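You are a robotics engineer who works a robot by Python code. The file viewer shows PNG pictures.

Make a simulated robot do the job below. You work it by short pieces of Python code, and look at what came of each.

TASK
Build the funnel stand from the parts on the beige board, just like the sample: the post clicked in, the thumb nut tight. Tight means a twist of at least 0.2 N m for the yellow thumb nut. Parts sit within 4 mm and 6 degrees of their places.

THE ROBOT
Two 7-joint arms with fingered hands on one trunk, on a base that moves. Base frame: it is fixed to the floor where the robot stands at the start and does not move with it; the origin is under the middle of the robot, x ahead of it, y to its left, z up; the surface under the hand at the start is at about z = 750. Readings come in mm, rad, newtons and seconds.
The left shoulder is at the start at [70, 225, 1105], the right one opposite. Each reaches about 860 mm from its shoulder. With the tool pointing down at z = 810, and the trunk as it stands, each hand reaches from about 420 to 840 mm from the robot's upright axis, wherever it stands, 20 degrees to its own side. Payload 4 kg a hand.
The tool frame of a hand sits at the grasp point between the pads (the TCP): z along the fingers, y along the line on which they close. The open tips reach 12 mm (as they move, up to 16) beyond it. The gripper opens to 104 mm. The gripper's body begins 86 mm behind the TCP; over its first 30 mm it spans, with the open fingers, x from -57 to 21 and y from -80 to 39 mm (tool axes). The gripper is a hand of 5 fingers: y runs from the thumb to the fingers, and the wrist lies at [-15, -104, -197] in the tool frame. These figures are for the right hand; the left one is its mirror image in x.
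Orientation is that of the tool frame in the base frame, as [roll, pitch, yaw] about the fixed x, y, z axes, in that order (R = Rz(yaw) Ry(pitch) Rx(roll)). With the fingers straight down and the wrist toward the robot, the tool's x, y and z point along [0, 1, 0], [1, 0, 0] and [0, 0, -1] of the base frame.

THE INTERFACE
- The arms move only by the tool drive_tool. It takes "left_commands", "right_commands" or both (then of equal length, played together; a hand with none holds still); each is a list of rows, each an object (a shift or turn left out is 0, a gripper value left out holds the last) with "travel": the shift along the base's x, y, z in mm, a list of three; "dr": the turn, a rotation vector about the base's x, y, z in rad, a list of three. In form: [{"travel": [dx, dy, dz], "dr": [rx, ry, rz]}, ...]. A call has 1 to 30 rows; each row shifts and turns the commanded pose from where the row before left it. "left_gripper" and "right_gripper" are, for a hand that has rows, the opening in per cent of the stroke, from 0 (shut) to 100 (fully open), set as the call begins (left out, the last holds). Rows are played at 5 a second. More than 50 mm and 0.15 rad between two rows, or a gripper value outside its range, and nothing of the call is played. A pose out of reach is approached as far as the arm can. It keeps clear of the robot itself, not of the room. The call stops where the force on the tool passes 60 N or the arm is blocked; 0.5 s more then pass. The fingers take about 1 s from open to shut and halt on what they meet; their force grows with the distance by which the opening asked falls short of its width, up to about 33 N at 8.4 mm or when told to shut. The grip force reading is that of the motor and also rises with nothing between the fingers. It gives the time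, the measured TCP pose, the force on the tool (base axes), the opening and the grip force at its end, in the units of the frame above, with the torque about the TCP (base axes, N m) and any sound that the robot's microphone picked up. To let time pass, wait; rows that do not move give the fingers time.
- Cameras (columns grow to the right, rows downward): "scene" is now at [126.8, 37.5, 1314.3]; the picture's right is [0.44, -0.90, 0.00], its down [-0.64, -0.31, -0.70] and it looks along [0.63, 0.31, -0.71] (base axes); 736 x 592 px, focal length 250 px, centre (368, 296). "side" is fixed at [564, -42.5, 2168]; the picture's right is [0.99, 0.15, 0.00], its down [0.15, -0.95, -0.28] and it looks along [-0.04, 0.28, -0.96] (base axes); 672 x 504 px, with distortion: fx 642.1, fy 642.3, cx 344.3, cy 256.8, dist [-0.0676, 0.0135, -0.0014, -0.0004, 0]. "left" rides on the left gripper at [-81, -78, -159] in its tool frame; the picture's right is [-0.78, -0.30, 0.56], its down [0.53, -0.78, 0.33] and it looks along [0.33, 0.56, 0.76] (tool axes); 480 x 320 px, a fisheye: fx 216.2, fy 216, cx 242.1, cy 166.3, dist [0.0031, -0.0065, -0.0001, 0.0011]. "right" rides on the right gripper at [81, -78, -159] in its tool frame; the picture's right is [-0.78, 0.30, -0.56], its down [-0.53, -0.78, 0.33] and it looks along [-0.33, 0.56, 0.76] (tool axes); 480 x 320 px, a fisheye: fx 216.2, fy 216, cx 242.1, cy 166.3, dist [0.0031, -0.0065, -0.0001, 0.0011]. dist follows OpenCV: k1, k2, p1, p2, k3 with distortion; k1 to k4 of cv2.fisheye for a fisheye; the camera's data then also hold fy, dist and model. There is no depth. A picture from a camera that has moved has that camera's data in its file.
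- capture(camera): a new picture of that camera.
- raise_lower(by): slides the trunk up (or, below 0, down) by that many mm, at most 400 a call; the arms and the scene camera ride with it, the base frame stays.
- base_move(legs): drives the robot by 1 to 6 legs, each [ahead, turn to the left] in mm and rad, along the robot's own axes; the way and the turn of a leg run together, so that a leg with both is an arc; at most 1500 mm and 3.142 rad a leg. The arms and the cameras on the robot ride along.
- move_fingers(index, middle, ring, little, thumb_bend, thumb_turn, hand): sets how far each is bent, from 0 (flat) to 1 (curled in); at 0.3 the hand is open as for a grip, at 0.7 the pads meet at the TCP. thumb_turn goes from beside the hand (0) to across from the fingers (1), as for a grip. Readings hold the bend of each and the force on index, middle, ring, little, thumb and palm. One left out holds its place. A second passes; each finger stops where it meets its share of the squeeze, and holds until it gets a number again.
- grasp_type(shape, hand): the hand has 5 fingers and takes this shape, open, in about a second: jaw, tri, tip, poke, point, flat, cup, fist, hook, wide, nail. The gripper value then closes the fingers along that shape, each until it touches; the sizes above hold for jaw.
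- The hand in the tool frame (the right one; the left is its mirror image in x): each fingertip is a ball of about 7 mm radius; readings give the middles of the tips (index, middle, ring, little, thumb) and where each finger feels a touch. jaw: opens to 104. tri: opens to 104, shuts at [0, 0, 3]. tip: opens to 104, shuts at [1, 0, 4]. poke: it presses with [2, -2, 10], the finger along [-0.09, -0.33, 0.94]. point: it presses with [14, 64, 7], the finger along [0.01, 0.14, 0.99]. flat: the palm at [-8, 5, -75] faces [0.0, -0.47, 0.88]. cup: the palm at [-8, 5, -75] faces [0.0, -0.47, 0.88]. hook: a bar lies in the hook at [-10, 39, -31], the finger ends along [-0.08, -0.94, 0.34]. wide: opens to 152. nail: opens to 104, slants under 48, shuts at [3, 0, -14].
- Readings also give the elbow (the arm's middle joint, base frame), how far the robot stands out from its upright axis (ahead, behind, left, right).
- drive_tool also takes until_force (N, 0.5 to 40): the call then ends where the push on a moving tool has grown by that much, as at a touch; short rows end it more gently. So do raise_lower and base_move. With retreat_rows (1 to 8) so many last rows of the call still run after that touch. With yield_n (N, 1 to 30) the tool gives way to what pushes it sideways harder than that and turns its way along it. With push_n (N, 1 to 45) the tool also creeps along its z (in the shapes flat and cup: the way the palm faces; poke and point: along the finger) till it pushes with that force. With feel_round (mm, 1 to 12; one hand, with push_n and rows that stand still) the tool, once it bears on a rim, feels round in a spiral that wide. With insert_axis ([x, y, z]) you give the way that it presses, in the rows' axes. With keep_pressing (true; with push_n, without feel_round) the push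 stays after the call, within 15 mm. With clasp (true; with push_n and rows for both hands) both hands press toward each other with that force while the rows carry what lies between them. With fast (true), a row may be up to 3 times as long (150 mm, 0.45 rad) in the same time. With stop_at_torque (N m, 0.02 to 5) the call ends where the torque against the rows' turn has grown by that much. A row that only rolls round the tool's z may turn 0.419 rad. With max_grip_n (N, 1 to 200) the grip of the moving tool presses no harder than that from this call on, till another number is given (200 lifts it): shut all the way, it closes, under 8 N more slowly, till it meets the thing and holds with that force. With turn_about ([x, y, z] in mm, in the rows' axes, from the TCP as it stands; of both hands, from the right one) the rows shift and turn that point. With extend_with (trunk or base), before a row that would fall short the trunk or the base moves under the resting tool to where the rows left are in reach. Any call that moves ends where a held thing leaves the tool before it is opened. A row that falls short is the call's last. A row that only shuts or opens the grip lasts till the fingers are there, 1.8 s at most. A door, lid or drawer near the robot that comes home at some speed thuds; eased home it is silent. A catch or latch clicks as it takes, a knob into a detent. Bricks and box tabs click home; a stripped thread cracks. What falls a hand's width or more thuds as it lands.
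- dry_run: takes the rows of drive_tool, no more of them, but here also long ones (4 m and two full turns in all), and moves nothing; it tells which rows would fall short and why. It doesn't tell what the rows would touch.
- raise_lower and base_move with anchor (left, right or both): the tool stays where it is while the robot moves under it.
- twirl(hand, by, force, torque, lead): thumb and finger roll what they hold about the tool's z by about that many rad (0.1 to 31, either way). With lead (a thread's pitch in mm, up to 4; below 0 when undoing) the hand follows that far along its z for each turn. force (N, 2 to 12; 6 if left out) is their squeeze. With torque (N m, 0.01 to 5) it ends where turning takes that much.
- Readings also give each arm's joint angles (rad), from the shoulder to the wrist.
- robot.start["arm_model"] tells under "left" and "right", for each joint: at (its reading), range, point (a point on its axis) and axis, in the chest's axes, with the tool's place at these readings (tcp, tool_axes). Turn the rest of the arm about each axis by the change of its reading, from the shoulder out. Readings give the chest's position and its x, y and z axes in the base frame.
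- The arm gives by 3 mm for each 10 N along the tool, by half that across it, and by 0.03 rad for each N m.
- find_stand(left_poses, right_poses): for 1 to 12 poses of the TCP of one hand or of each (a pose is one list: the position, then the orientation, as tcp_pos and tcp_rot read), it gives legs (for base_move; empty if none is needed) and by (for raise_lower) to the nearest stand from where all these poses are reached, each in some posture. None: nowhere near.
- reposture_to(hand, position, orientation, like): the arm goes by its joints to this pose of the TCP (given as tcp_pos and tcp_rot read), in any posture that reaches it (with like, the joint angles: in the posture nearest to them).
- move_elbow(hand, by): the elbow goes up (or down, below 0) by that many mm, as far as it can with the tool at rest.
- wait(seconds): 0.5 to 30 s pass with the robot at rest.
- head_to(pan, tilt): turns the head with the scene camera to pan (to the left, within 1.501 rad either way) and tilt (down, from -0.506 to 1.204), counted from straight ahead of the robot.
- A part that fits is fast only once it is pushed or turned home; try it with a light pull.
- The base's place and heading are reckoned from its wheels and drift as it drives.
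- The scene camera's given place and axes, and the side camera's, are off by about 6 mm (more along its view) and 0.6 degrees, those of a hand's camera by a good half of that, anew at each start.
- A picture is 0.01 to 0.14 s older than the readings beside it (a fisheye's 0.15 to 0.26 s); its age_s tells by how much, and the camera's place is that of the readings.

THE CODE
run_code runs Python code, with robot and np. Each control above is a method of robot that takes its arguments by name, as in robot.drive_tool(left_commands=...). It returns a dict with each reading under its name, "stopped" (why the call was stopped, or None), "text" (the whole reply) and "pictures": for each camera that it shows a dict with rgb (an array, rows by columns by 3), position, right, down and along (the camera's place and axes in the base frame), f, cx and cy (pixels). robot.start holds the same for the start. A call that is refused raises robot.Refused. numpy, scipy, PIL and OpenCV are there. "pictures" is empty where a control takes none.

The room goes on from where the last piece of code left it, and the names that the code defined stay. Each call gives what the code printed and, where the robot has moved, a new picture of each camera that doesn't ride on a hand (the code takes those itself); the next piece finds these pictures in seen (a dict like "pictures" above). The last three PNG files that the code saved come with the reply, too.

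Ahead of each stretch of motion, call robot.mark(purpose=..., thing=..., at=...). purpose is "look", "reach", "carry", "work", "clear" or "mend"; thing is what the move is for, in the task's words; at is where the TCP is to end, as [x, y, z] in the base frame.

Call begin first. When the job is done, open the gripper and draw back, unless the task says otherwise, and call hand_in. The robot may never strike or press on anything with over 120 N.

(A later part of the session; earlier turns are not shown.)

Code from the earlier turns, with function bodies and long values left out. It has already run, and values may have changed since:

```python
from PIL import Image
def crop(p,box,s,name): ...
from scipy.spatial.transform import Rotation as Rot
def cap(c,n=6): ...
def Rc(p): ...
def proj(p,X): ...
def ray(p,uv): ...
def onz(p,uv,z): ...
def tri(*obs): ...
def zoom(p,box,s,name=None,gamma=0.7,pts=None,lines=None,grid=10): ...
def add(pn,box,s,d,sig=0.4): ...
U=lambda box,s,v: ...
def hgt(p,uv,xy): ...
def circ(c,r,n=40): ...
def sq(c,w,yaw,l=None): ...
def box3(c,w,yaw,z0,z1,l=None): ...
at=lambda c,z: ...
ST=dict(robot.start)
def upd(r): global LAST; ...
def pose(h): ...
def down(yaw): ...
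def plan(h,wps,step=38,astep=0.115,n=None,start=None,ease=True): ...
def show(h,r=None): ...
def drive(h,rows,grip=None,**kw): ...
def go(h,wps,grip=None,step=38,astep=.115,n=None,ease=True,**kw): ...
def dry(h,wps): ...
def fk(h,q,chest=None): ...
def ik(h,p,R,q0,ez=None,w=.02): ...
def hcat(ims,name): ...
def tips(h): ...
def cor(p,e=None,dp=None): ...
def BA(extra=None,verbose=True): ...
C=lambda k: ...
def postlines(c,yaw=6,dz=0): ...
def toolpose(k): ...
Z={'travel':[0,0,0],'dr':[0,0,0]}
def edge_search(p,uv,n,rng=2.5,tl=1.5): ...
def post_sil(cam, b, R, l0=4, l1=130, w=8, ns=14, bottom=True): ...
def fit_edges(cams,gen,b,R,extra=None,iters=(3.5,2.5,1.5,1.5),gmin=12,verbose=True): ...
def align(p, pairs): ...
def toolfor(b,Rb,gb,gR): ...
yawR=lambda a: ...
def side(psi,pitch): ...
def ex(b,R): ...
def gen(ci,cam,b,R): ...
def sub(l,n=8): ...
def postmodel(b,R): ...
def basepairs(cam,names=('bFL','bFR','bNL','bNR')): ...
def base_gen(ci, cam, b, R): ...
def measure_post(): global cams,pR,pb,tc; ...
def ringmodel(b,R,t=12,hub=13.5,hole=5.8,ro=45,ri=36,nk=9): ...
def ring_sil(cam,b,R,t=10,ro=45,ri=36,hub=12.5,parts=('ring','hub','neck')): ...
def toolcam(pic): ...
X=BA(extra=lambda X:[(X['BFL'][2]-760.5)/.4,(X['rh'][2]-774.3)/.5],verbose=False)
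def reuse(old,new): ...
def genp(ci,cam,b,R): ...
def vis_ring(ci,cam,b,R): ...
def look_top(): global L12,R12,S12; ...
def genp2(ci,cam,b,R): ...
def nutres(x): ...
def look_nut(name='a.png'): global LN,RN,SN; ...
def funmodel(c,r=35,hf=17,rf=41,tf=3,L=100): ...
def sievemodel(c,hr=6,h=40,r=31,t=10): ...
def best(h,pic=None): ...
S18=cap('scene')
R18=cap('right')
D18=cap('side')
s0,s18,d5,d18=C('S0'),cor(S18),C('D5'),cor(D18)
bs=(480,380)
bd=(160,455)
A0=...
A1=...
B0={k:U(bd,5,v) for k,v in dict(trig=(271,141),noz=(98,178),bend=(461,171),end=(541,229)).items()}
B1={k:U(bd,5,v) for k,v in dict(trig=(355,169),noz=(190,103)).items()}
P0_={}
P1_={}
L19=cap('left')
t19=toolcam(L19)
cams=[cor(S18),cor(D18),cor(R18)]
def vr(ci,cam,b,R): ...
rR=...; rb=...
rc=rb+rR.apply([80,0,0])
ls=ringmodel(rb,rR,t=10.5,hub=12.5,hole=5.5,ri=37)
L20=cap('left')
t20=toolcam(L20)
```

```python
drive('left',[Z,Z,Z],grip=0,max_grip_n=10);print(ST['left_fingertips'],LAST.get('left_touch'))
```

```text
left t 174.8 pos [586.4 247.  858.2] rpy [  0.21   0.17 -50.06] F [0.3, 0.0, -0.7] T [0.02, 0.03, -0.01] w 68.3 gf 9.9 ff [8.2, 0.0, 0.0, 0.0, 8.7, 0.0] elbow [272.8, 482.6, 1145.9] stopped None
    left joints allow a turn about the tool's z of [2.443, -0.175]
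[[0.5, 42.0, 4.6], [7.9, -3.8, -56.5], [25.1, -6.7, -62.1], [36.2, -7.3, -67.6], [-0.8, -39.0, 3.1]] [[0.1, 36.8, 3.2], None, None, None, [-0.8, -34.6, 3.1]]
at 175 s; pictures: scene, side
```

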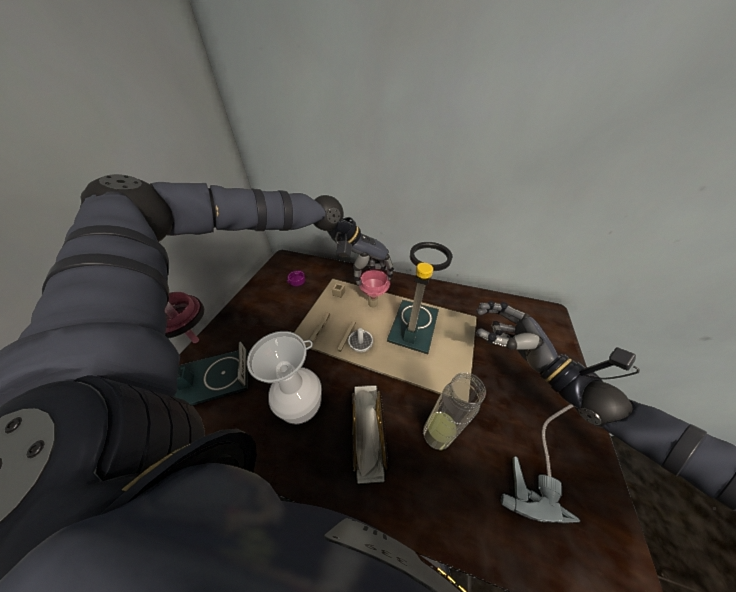

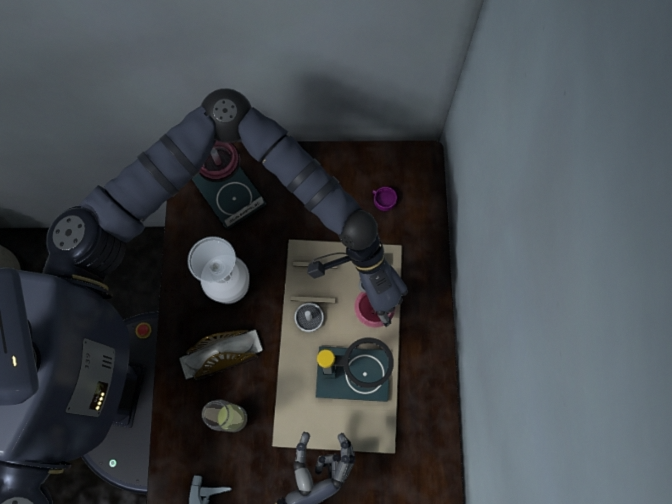

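```python
robot.mark(purpose='carry',thing='funnel',at=[587.2,111.9,1003])
p=best('left')
a=plan('left',[(p+[0,0,55],None)],n=4,ease=False)
for r,dz in zip(a,(6,12,17,20)): r['travel']=[0,0,dz]
b=plan('left',[([586.5,240,1050],down(-52)),([587,195,1103],down(-55)),([587.2,128,1108],down(-58)),([587.2,111.9,1085],down(-60)),([587.2,111.9,1040],down(-60))],start=(p+[0,0,55],pose('left')[1]),step=32)
b=[{'travel':list(np.add(b[0]['travel'],b[1]['travel'])),'dr':list(np.add(b[0]['dr'],b[1]['dr']))}]+b[2:]
print([round(np.linalg.norm(r['travel'])) for r in a+b]);print(robot.dry_run(left_commands=a+b)['text'][:50])
drive('left',a+b);print(LAST.get('left_touch'),best('left'))
L21=cap('left');S21=cap('scene');R21=cap('right');D21=cap('side')
p,R=pose('left');fc=p+R.apply([0,1.1,-2.5]);ls=funmodel(fc,36,15,43)+ringmodel(rb,rR,t=10.5,hub=12.5,hole=5.5,ri=37)
hcat([zoom(cor(R21),(95,90,205,215),7,gamma=.7,lines=ls),zoom(cor(S21),(395,205,470,290),8,gamma=.6,lines=ls)],'a.png')
zoom(cor(L21),(170,130,350,290),6,'b.png',gamma=.6,lines=ls)
```

```text
[6, 12, 17, 20, 41, 32, 29, 28, 29, 34, 28, 33, 27, 31, 24, 13]
every row is in reach
left fingertips at the last 
left t 178.4 pos [ 590.9  113.2 1040.5] rpy [ -0.21  -0.17 -59.98] F [0.4, -0.1, -0.8] T [0.01, -0.02, 0.01] w 67.9 gf 9.7 ff [8.7, 0.0, 0.1, 0.0, 8.9, 0.0] elbow [314.4, 412.9, 1228.3] stopped None
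    left joints allow a turn about the tool's z of [1.396, -3.142]
[[0.4, 37.2, 3.6], None, None, None, [-1.4, -34.2, 2.9]] [ 590.11  112.82 1040.78]
at 178 s; pictures: scene, side, a.png, b.png
```

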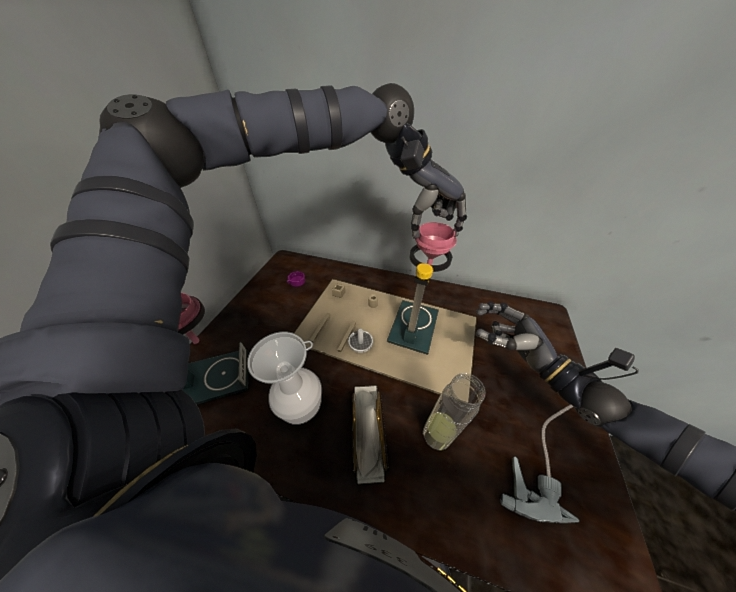

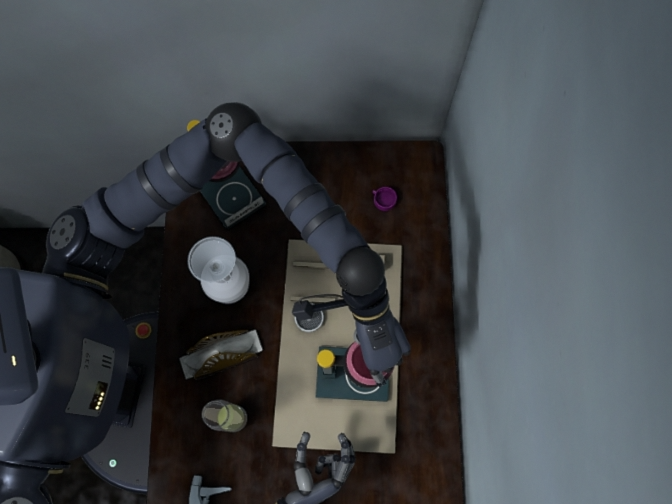

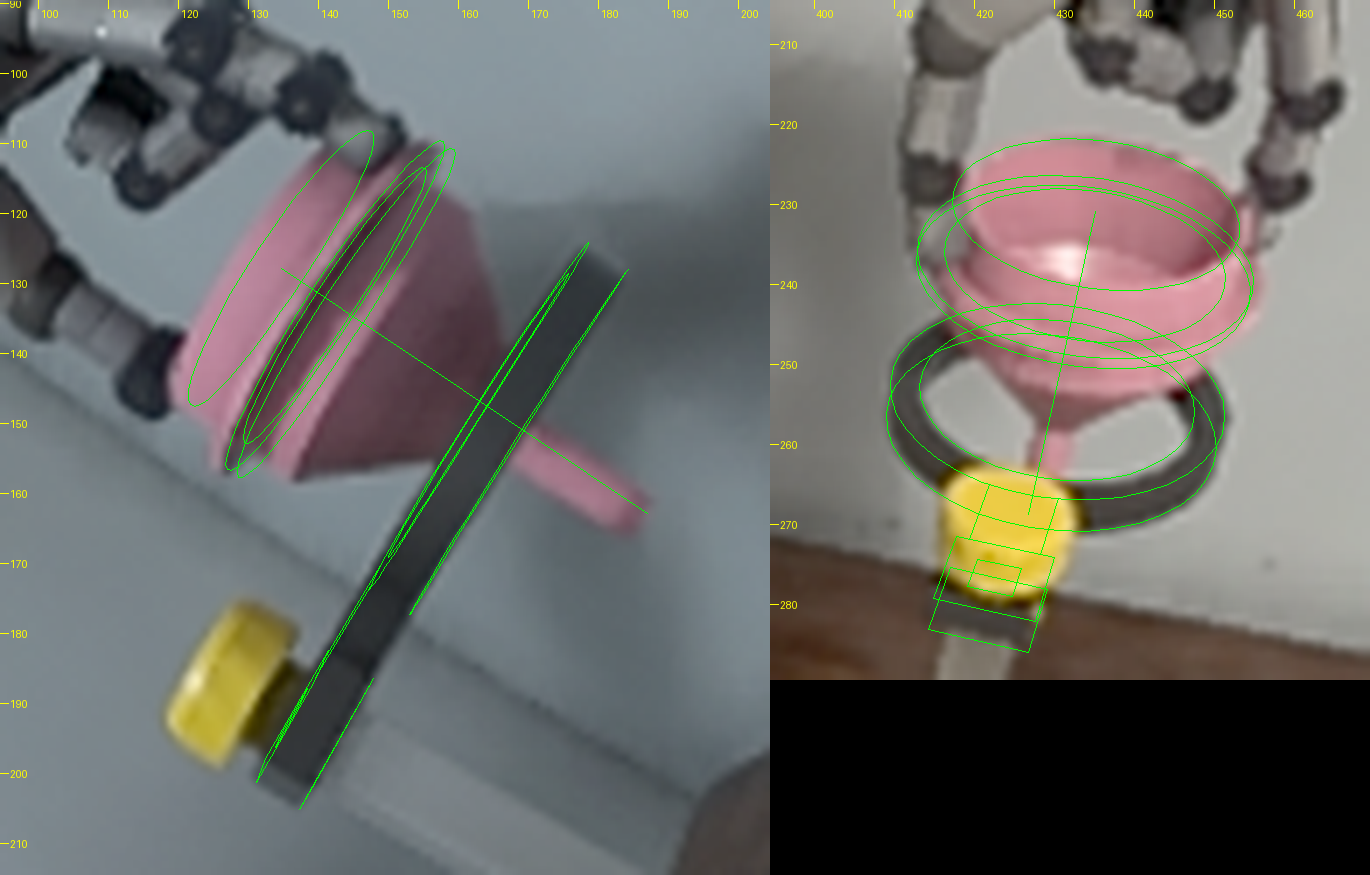

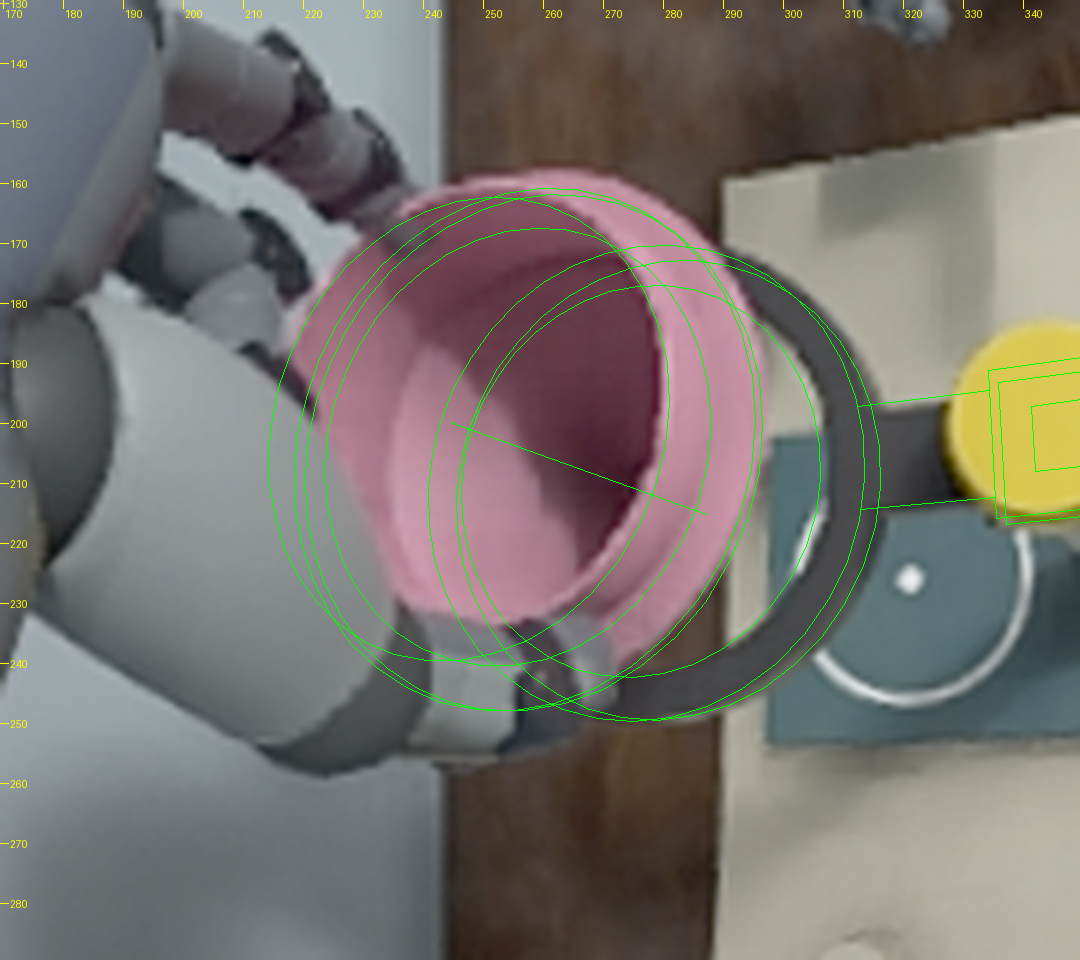

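```python
rows=[{'travel':[-.7,.3,-5],'dr':[0,0,0]}]*2+[{'travel':[0,0,-5],'dr':[0,0,0]}]*3+[{'travel':[0,0,-3],'dr':[0,0,0]}]*6
drive('left',rows,until_force=2.5);print(LAST.get('left_touch'),best('left'))
R22=cap('right');S22=cap('scene')
hcat([zoom(cor(R22),(105,100,215,215),7,gamma=.7),zoom(cor(S22),(395,215,470,290),8,gamma=.6)],'a.png')
```

```text
left t 180.5 pos [ 587.1  112.8 1012.3] rpy [ -0.44  -0.11 -59.98] F [0.9, 0.4, 1.5] T [-0.04, 0.03, 0.02] w 68.0 gf 9.7 ff [9.0, 0.1, 0.0, 0.1, 9.4, 0.1] elbow [314.8, 416.6, 1219.1] stopped stopped in row 8 (left hand): the force on the tool changed by as much as was asked; the commanded pose now lies on the row's line, as far along as the tool got
    left joints allow a turn about the tool's z of [1.571, -3.316]
    stopped in row 8 (left hand) the force on the tool changed by as much as was asked; the commanded pose now lies on the row's line, as far along as the tool got
[[-0.3, 36.7, 5.0], None, None, None, [0.3, -34.3, 2.5]] [ 587.27  112.71 1011.99]
at 181 s; pictures: scene, side, a.png
```

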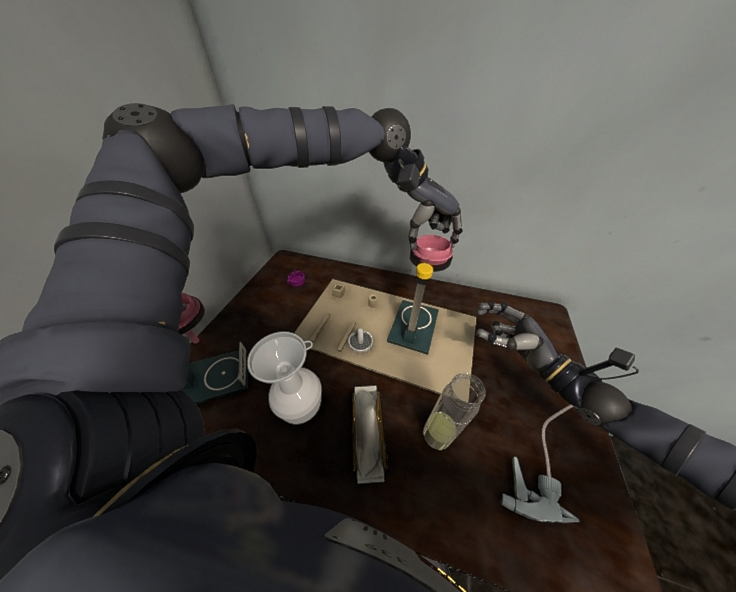

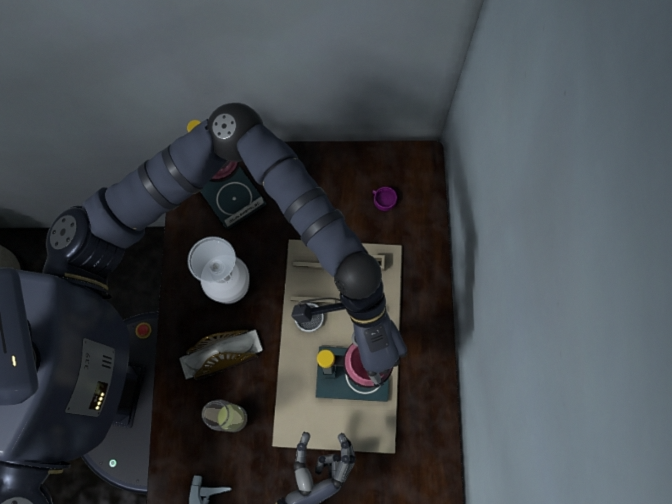

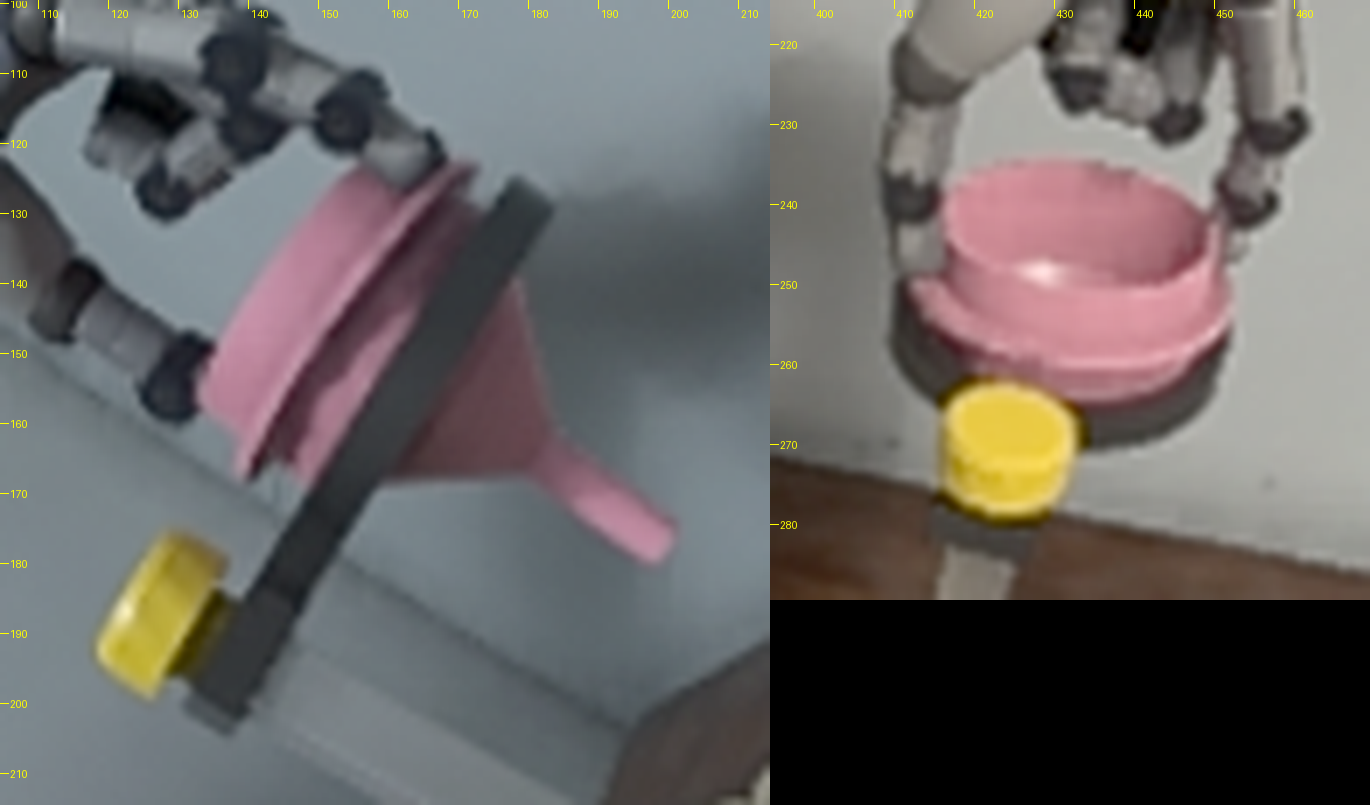

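```python
rows=[{'travel':[1.4,.4,0],'dr':[0,0,0]}]+[{'travel':[0,0,-2],'dr':[0,0,0]}]*7
drive('left',rows,until_force=2.5);print(LAST.get('left_touch'),best('left'))
R22=cap('right');S22=cap('scene')
hcat([zoom(cor(R22),(105,100,215,215),7,gamma=.7),zoom(cor(S22),(395,215,470,290),8,gamma=.6)],'a.png')
```

```text
left t 182.8 pos [ 588.9  112.3 1003.3] rpy [ -0.44  -0.11 -60.03] F [-0.4, 0.2, 0.3] T [-0.01, -0.02, -0.02] w 67.7 gf 9.6 ff [8.9, 0.0, 0.2, 0.0, 9.2, 0.1] elbow [317.1, 417.6, 1211.4] stopped stopped in row 8 (left hand): the force on the tool changed by as much as was asked; the commanded pose now lies on the row's line, as far along as the tool got
    left joints allow a turn about the tool's z of [1.571, -3.316]
    stopped in row 8 (left hand) the force on the tool changed by as much as was asked; the commanded pose now lies on the row's line, as far along as the tool got
[[-0.1, 37.6, 4.4], None, None, None, [-0.1, -33.8, 3.3]] [ 588.37  112.05 1002.58]
at 183 s; pictures: scene, side, a.png
```

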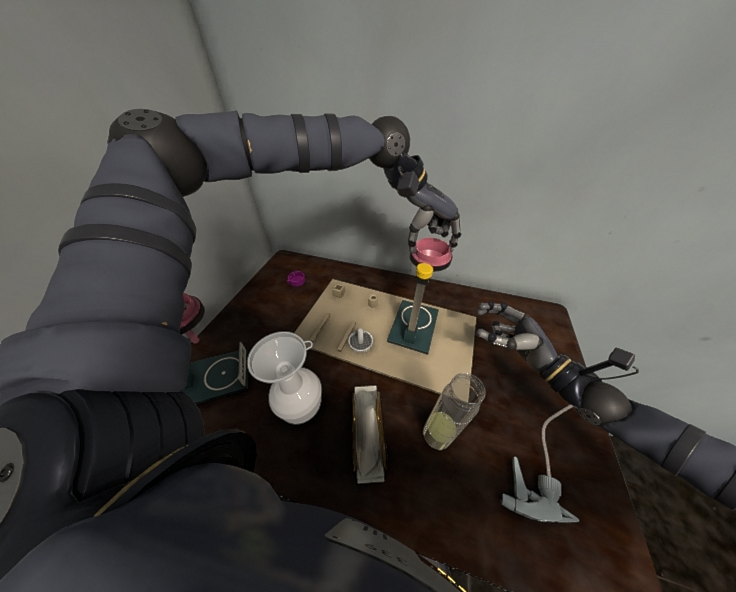

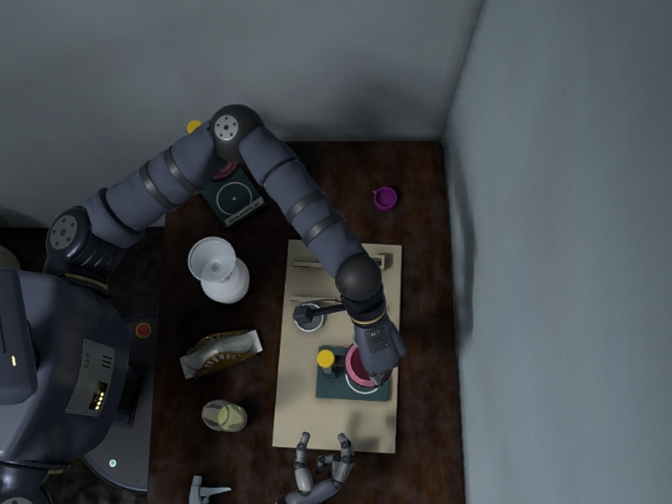

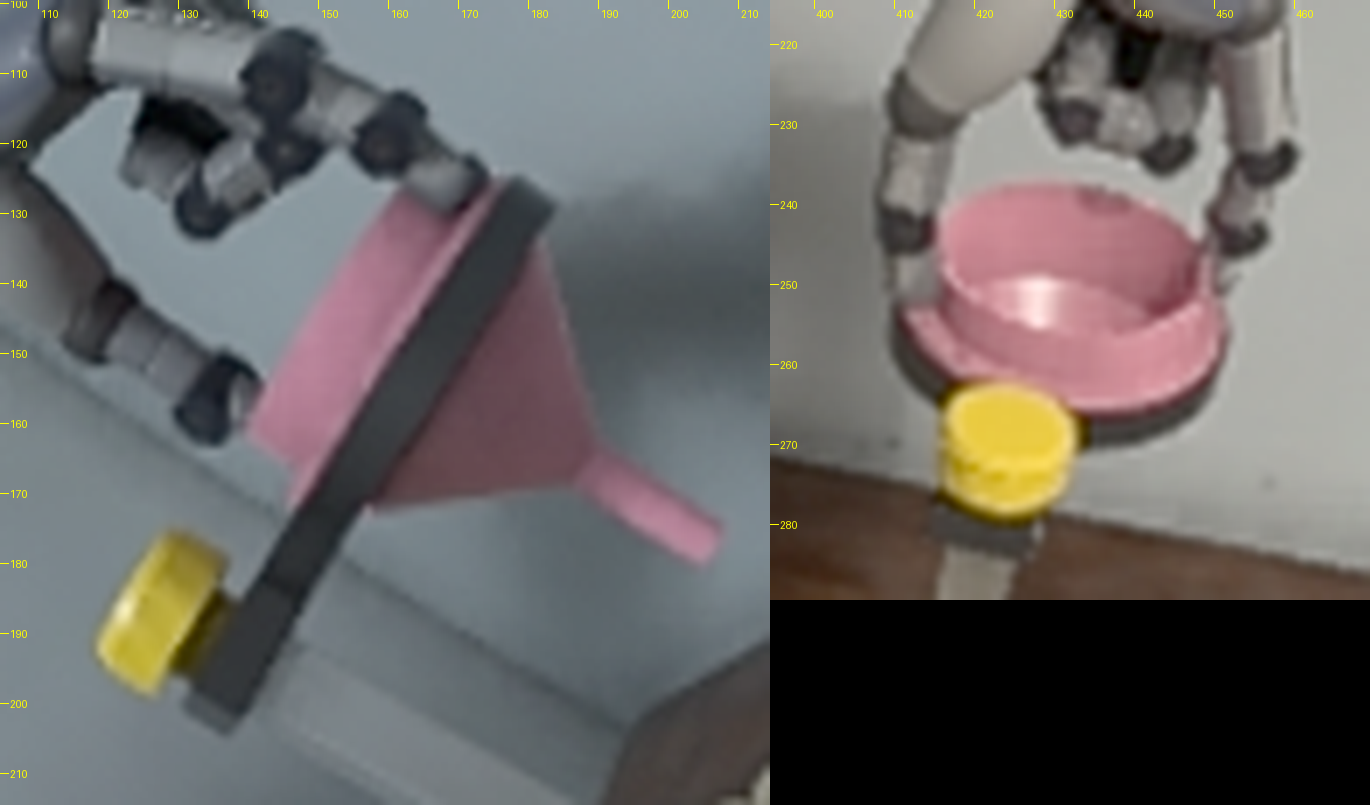

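```python
robot.mark(purpose='clear',thing='funnel',at=[585,118,1040])
p=best('left')
drive('left',[Z,Z]+plan('left',[(p+[0,0,25],None),(p+[-4,6,42],None)],n=3),grip=86)
wh,e=tri((C('L0'),U((220,195),6,(1015,78))),(C('S0'),U((235,320),5,(384,118))));print('white funnel handle',wh,e)
best('left')
wps=[([510,195,1030],down(-40)),([456,214,930],down(-24)),([447.8,216.4,850],down(-22))]
rows=plan('left',wps)
p,R=pose('left');q=np.array(ST['left_joint angles'])
for r in rows+[{'travel':[0,0,-38],'dr':[0,0,0]}]:
    p=p+r['travel'];R=Rot.from_rotvec(r['dr'])*R;q,e,pts=ik('left',p,R,q,w=1.)
    cam=p+R.apply([-81,-78,-159]);idx=p+R.apply([0,50,0])
    print(p,'cam',cam,'d',round(np.linalg.norm(cam-wh)),'wrist',pts[5],'elbow',pts[3],'idx-funnel',round(np.linalg.norm((idx-rc)[:2])),'idx-nut',round(np.linalg.norm(idx[:2]-[508.7,103.6])))
print(robot.dry_run(left_commands=rows)['text'][:60])
```

```text
left t 185.0 pos [ 585.1  118.7 1043.9] rpy [ -0.38  -0.06 -59.92] F [-0.4, 0.3, -0.6] T [0.0, 0.02, 0.0] w 90.1 gf 0.0 ff [0.0, 0.1, 0.1, 0.0, 0.0, 0.1] elbow [306.2, 419.5, 1224.6] stopped None
    left joints allow a turn about the tool's z of [1.396, -3.142]
white funnel handle [299.81 230.59 948.42] [array([-0. ,  0.4]), array([ 0.3, -0.2])]
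[ 575.07  130.83 1043.28] cam [ 464.29  154.06 1201.76] d 312 wrist [ 531.02  228.03 1239.91] elbow [ 298.29  433.23 1226.06] idx-funnel 27 idx-nut 94
[ 556.46  152.99 1041.64] cam [ 444.38  167.15 1200.26] d 297 wrist [ 505.03  246.18 1238.42] elbow [ 275.46  455.08 1227.46] idx-funnel 2 idx-nut 78
[ 534.78  176.22 1037.62] cam [ 422.08  178.93 1196.42] d 281 wrist [ 474.61  263.58 1234.6 ] elbow [ 249.07  476.93 1225.89] idx-funnel 34 idx-nut 70
[ 515.08  192.19 1031.85] cam [ 402.92  183.44 1190.81] d 268 wrist [ 446.79  272.88 1229.03] elbow [ 227.31  492.53 1222.53] idx-funnel 60 idx-nut 71
[ 496.47  200.88 1019.45] cam [ 385.52  182.52 1178.45] d 250 wrist [ 421.61  275.39 1216.68] elbow [ 211.22  503.85 1216.39] idx-funnel 79 idx-nut 73
[477.85 207.48 991.14] cam [ 368.73  180.31 1150.14] d 219 wrist [ 397.28  275.78 1188.37] elbow [ 198.94  514.28 1203.72] idx-funnel 97 idx-nut 78
[462.78 212.05 955.76] cam [ 356.19  176.24 1114.76] d 184 wrist [ 377.02  273.69 1152.99] elbow [ 193.01  521.26 1189.23] idx-funnel 112 idx-nut 85
[454.76 214.37 922.72] cam [ 350.7   171.75 1081.72] d 154 wrist [ 365.21  270.35 1119.95] elbow [ 194.77  523.54 1177.45] idx-funnel 120 idx-nut 91
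[450.21 215.71 890.59] cam [ 346.78  171.6  1049.59] d 126 wrist [ 359.87  270.4  1087.82] elbow [ 198.91  524.29 1165.87] idx-funnel 125 idx-nut 93
[448.1  216.32 863.74] cam [ 345.17  171.02 1022.74] d 105 wrist [ 357.13  269.98 1060.97] elbow [ 204.91  523.38 1156.22] idx-funnel 127 idx-nut 95
[447.8 216.4 850. ] cam [ 345.14  170.52 1009.  ] d 97 wrist [ 356.53  269.54 1047.24] elbow [ 209.01  522.28 1151.25] idx-funnel 127 idx-nut 95
[447.8 216.4 812. ] cam [345.14 170.52 971.  ] d 79 wrist [ 356.54  269.54 1009.24] elbow [ 220.62  518.49 1135.77] idx-funnel 127 idx-nut 95
every row is in reach
left fingertips at the last pose, as n
at 185 s; pictures: scene, side
```

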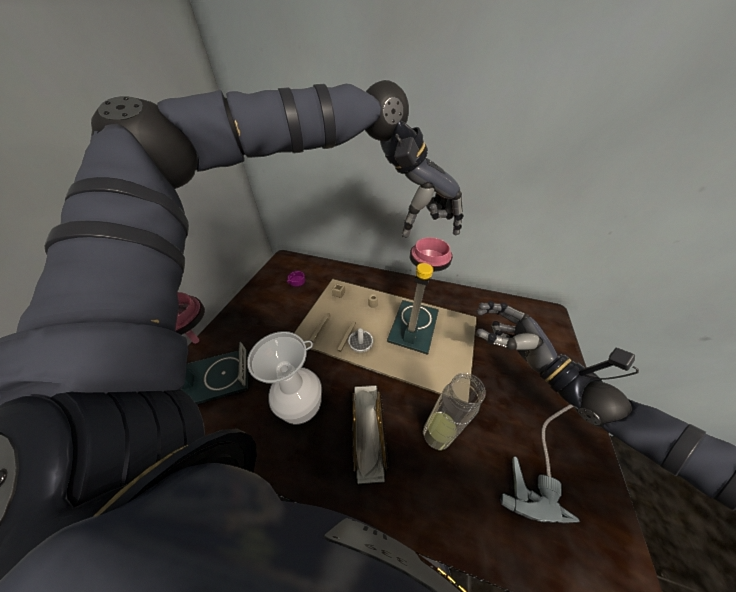

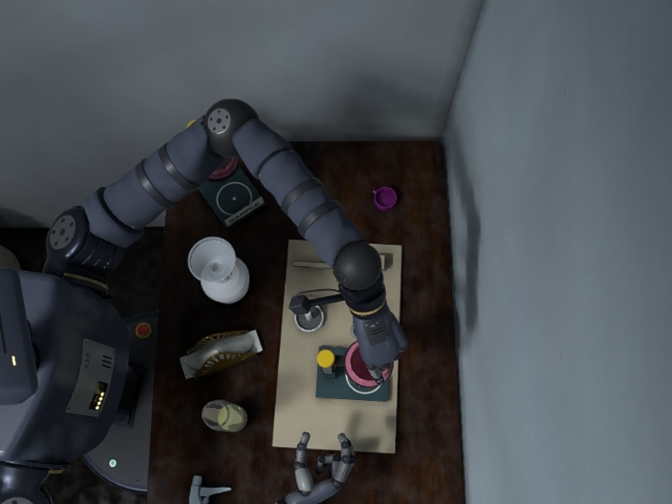

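```python
robot.mark(purpose='reach',thing='sieve',at=[447.8,216.4,812])
wps=[([515,195,1035],down(-80)),([456,216,930],down(-99)),([447.8,216.4,850],down(-102))]
rows=plan('left',wps)
p,R=pose('left');q=np.array(ST['left_joint angles'])
for r in rows+[{'travel':[0,0,-38],'dr':[0,0,0]}]:
    p=p+r['travel'];R=Rot.from_rotvec(r['dr'])*R;q,e,pts=ik('left',p,R,q,w=1.)
print(q,pts[3],pts[5],p+R.apply([-81,-78,-159]))
d=robot.dry_run(left_commands=rows+[{'travel':[0,0,-38],'dr':[0,0,0]}]);print(d['text'][:200])
if 'every row is in reach' in d['text'] and pts[3][2]>1120:
    drive('left',rows,grip=30);print(best('left'),ST['left_fingertips'])
    L23=cap('left');R23=cap('right');S23=cap('scene');D23=cap('side')
    ls=sievemodel(X['sv'],h=45)
    zoom(cor(L23),(200,140,350,290),7,'a.png',gamma=.7,lines=ls,pts=tips('left'))
    zoom(cor(R23),(100,100,280,300),6,'b.png',gamma=.7,lines=ls,pts=tips('left'))
```

```text
[ 1.61  1.04 -1.92  1.78  2.18 -1.   -1.33] [ 254.25  500.12 1106.8 ] [ 484.16  315.47 1009.29] [384.79 309.54 971.  ]
every row is in reach
left fingertips at the last pose, as now bent (base frame): [[436.0, 165.0, 809.0], [456.0, 218.0, 860.0], [473.0, 217.0, 869.0], [485.0, 216.0, 875.0], [458.0, 268.0, 810.0]]
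at 185 s; pictures: scene, side
```

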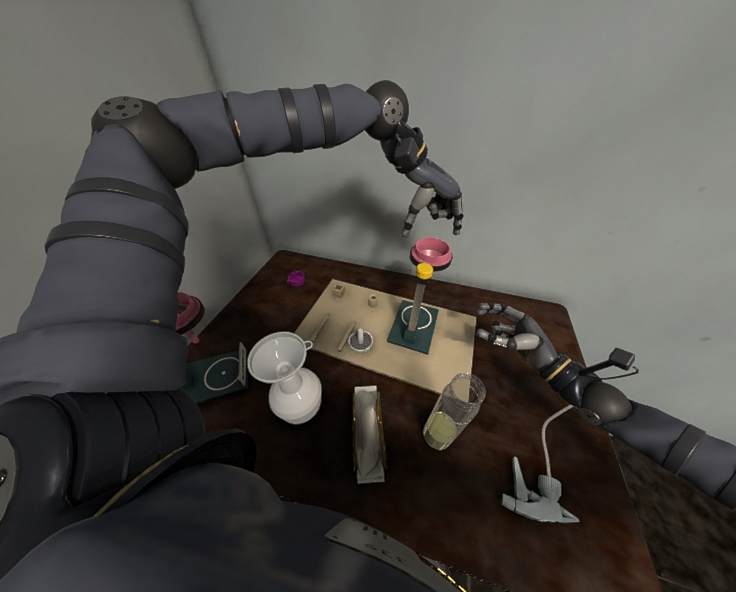

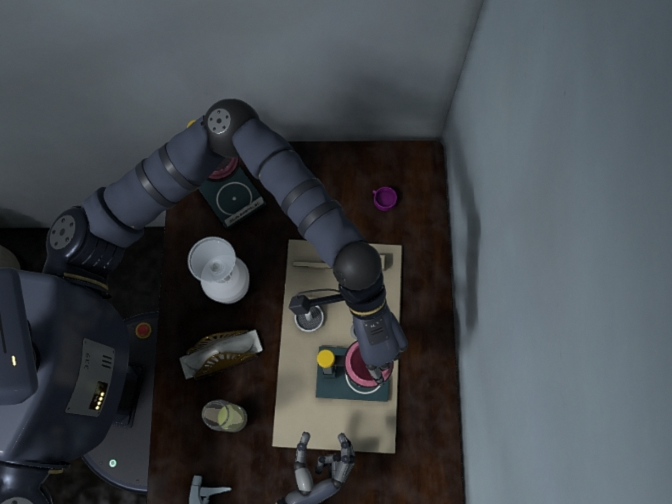

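```python
drive('left',rows,grip=30);print(best('left'),ST['left_fingertips'])
L23=cap('left');R23=cap('right');S23=cap('scene');D23=cap('side')
ls=sievemodel(X['sv'],h=45)
zoom(cor(L23),(200,140,350,290),7,'a.png',gamma=.7,lines=ls,pts=tips('left'))
zoom(cor(R23),(100,100,280,300),6,'b.png',gamma=.7,lines=ls,pts=tips('left'))
```

```text
left t 187.7 pos [446.1 215.9 850.9] rpy [  -0.15   -0.29 -101.92] F [-0.7, 0.4, -1.2] T [-0.03, 0.02, -0.02] w 32.0 gf 0.0 ff [0.0, 0.1, 0.1, 0.0, 0.0, 0.0] elbow [248.5, 499.4, 1117.9] stopped None
    left joints allow a turn about the tool's z of [2.443, -3.316]
[445.97 215.8  850.81] [[0.1, 22.2, 3.4], [9.1, -4.1, -47.2], [24.7, -6.1, -55.7], [36.7, -8.1, -62.3], [0.0, -23.4, 3.0]]
at 188 s; pictures: scene, side, a.png, b.png
```

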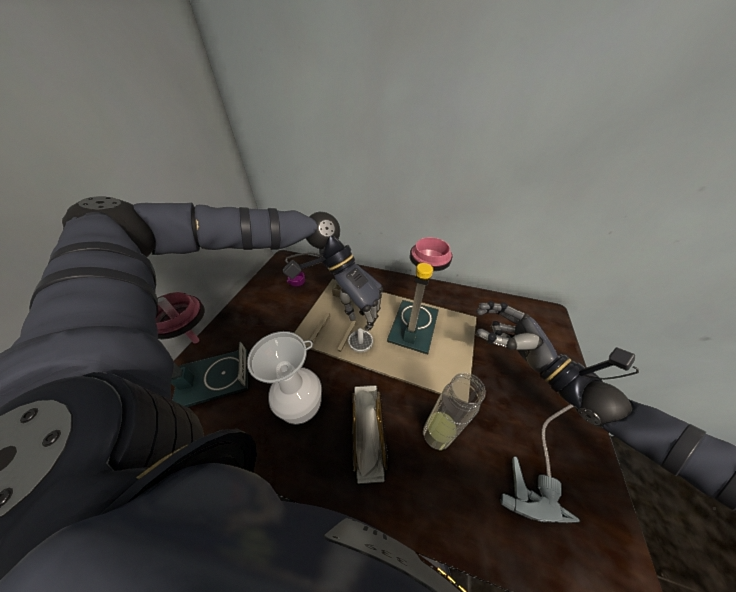

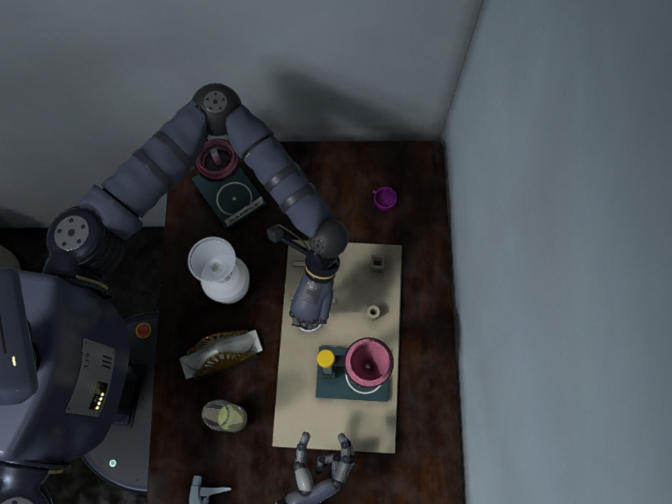

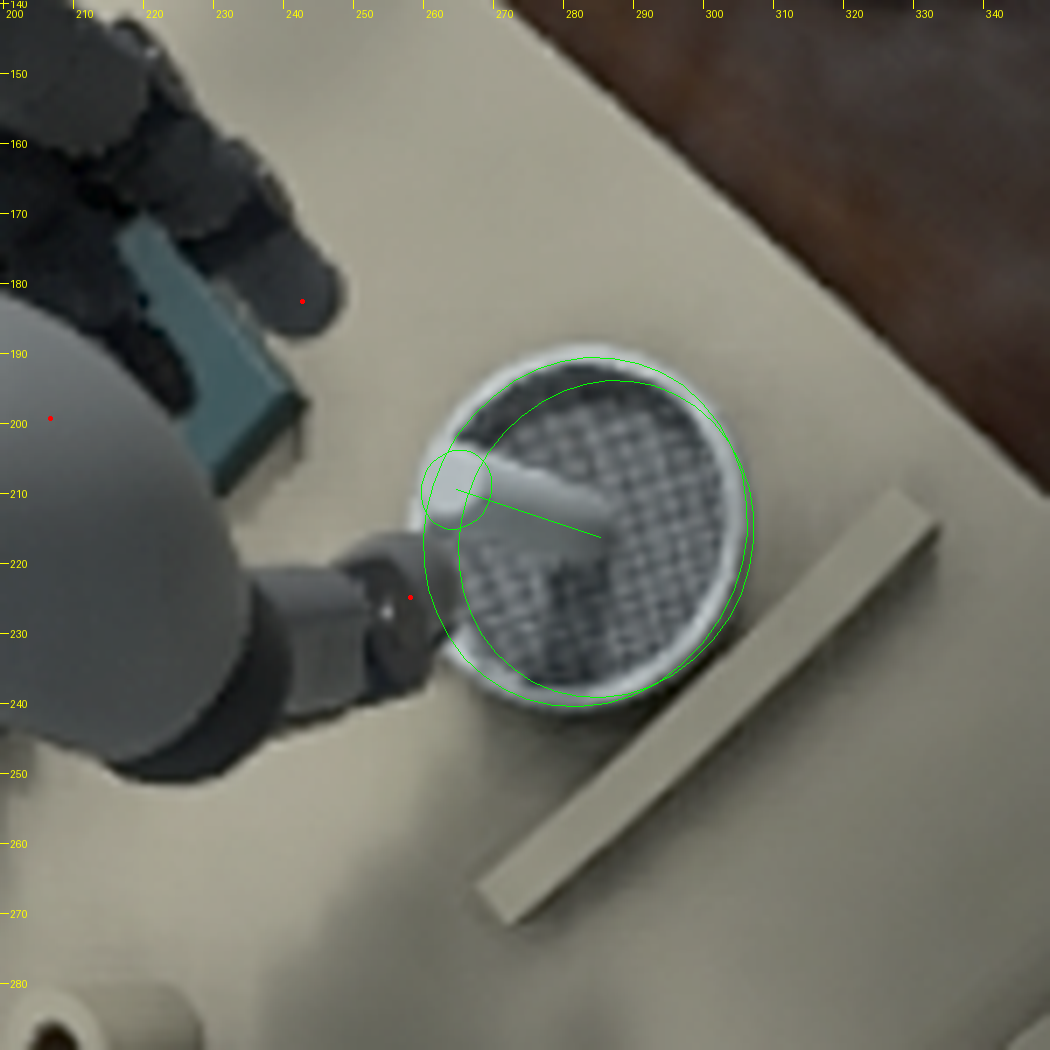

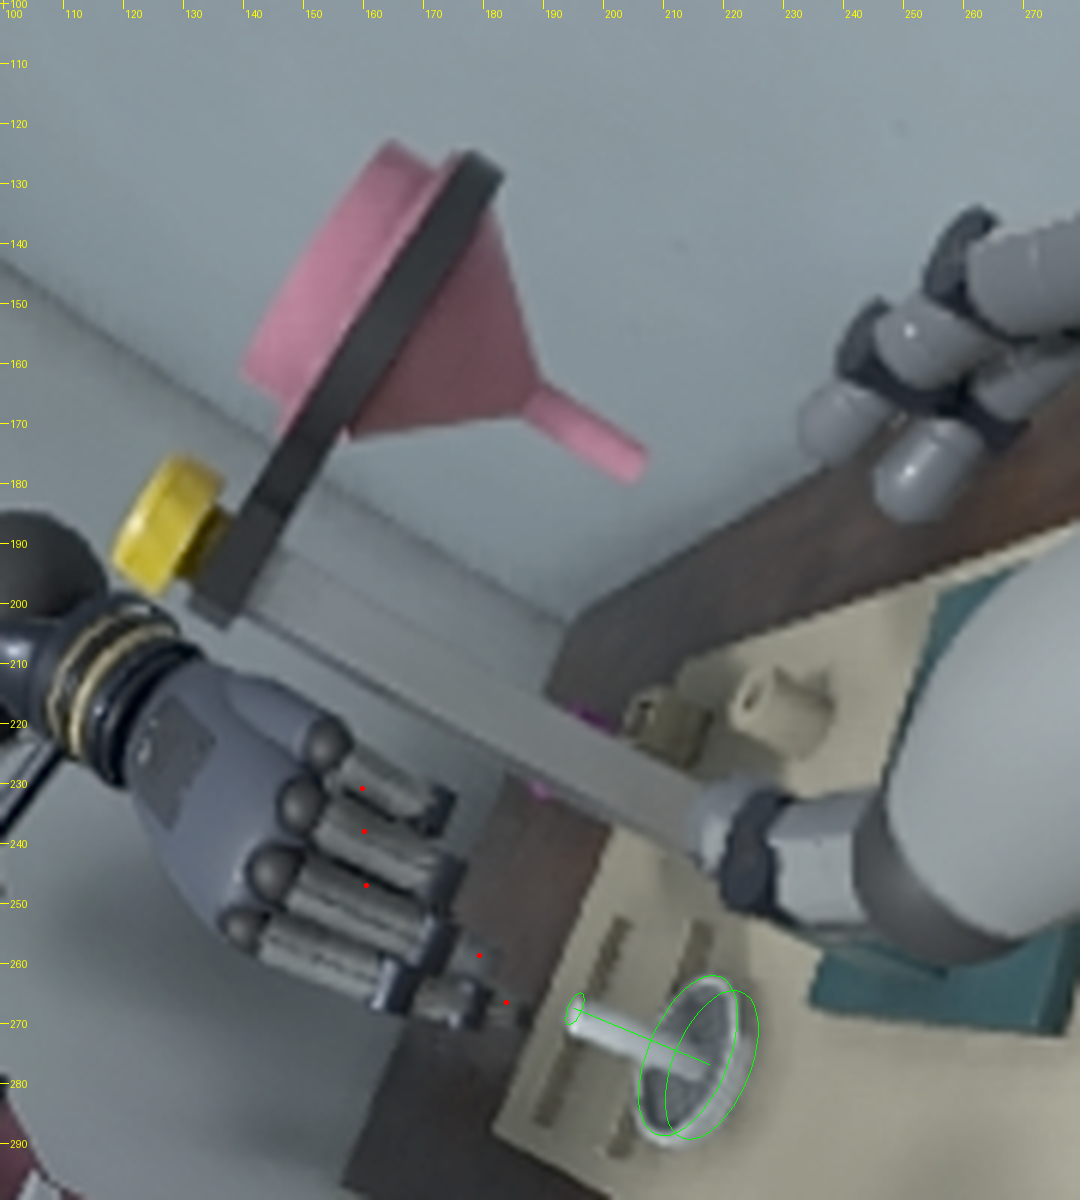

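```python
go('left',[([447.2,215.5,812],down(-102))],step=14,grip=22);print(best('left'),ST['left_fingertips'])
L24=cap('left');t24=toolcam(L24)
zoom(t24,(215,165,315,260),11,'a.png',gamma=.7,lines=[circ([0,0,-4.5],6),circ([0,0,40.5],31)],pts=np.array(ST['left_fingertips']))
```

```text
left t 189.0 pos [448.5 214.8 811.9] rpy [   0.21    0.23 -101.86] F [0.4, -0.3, 1.0] T [0.04, -0.02, 0.0] w 21.2 gf 0.0 ff [0.1, 0.1, 0.0, 0.0, 0.0, 0.0] elbow [257.9, 498.2, 1108.8] stopped None
    left joints allow a turn about the tool's z of [2.269, -0.698]
[448.8  215.45 812.58] [[-0.8, 18.8, 2.9], [8.6, -4.7, -47.8], [24.7, -6.1, -55.7], [36.7, -8.1, -62.3], [0.1, -18.7, 2.9]]
at 189 s; pictures: scene, side, a.png
```

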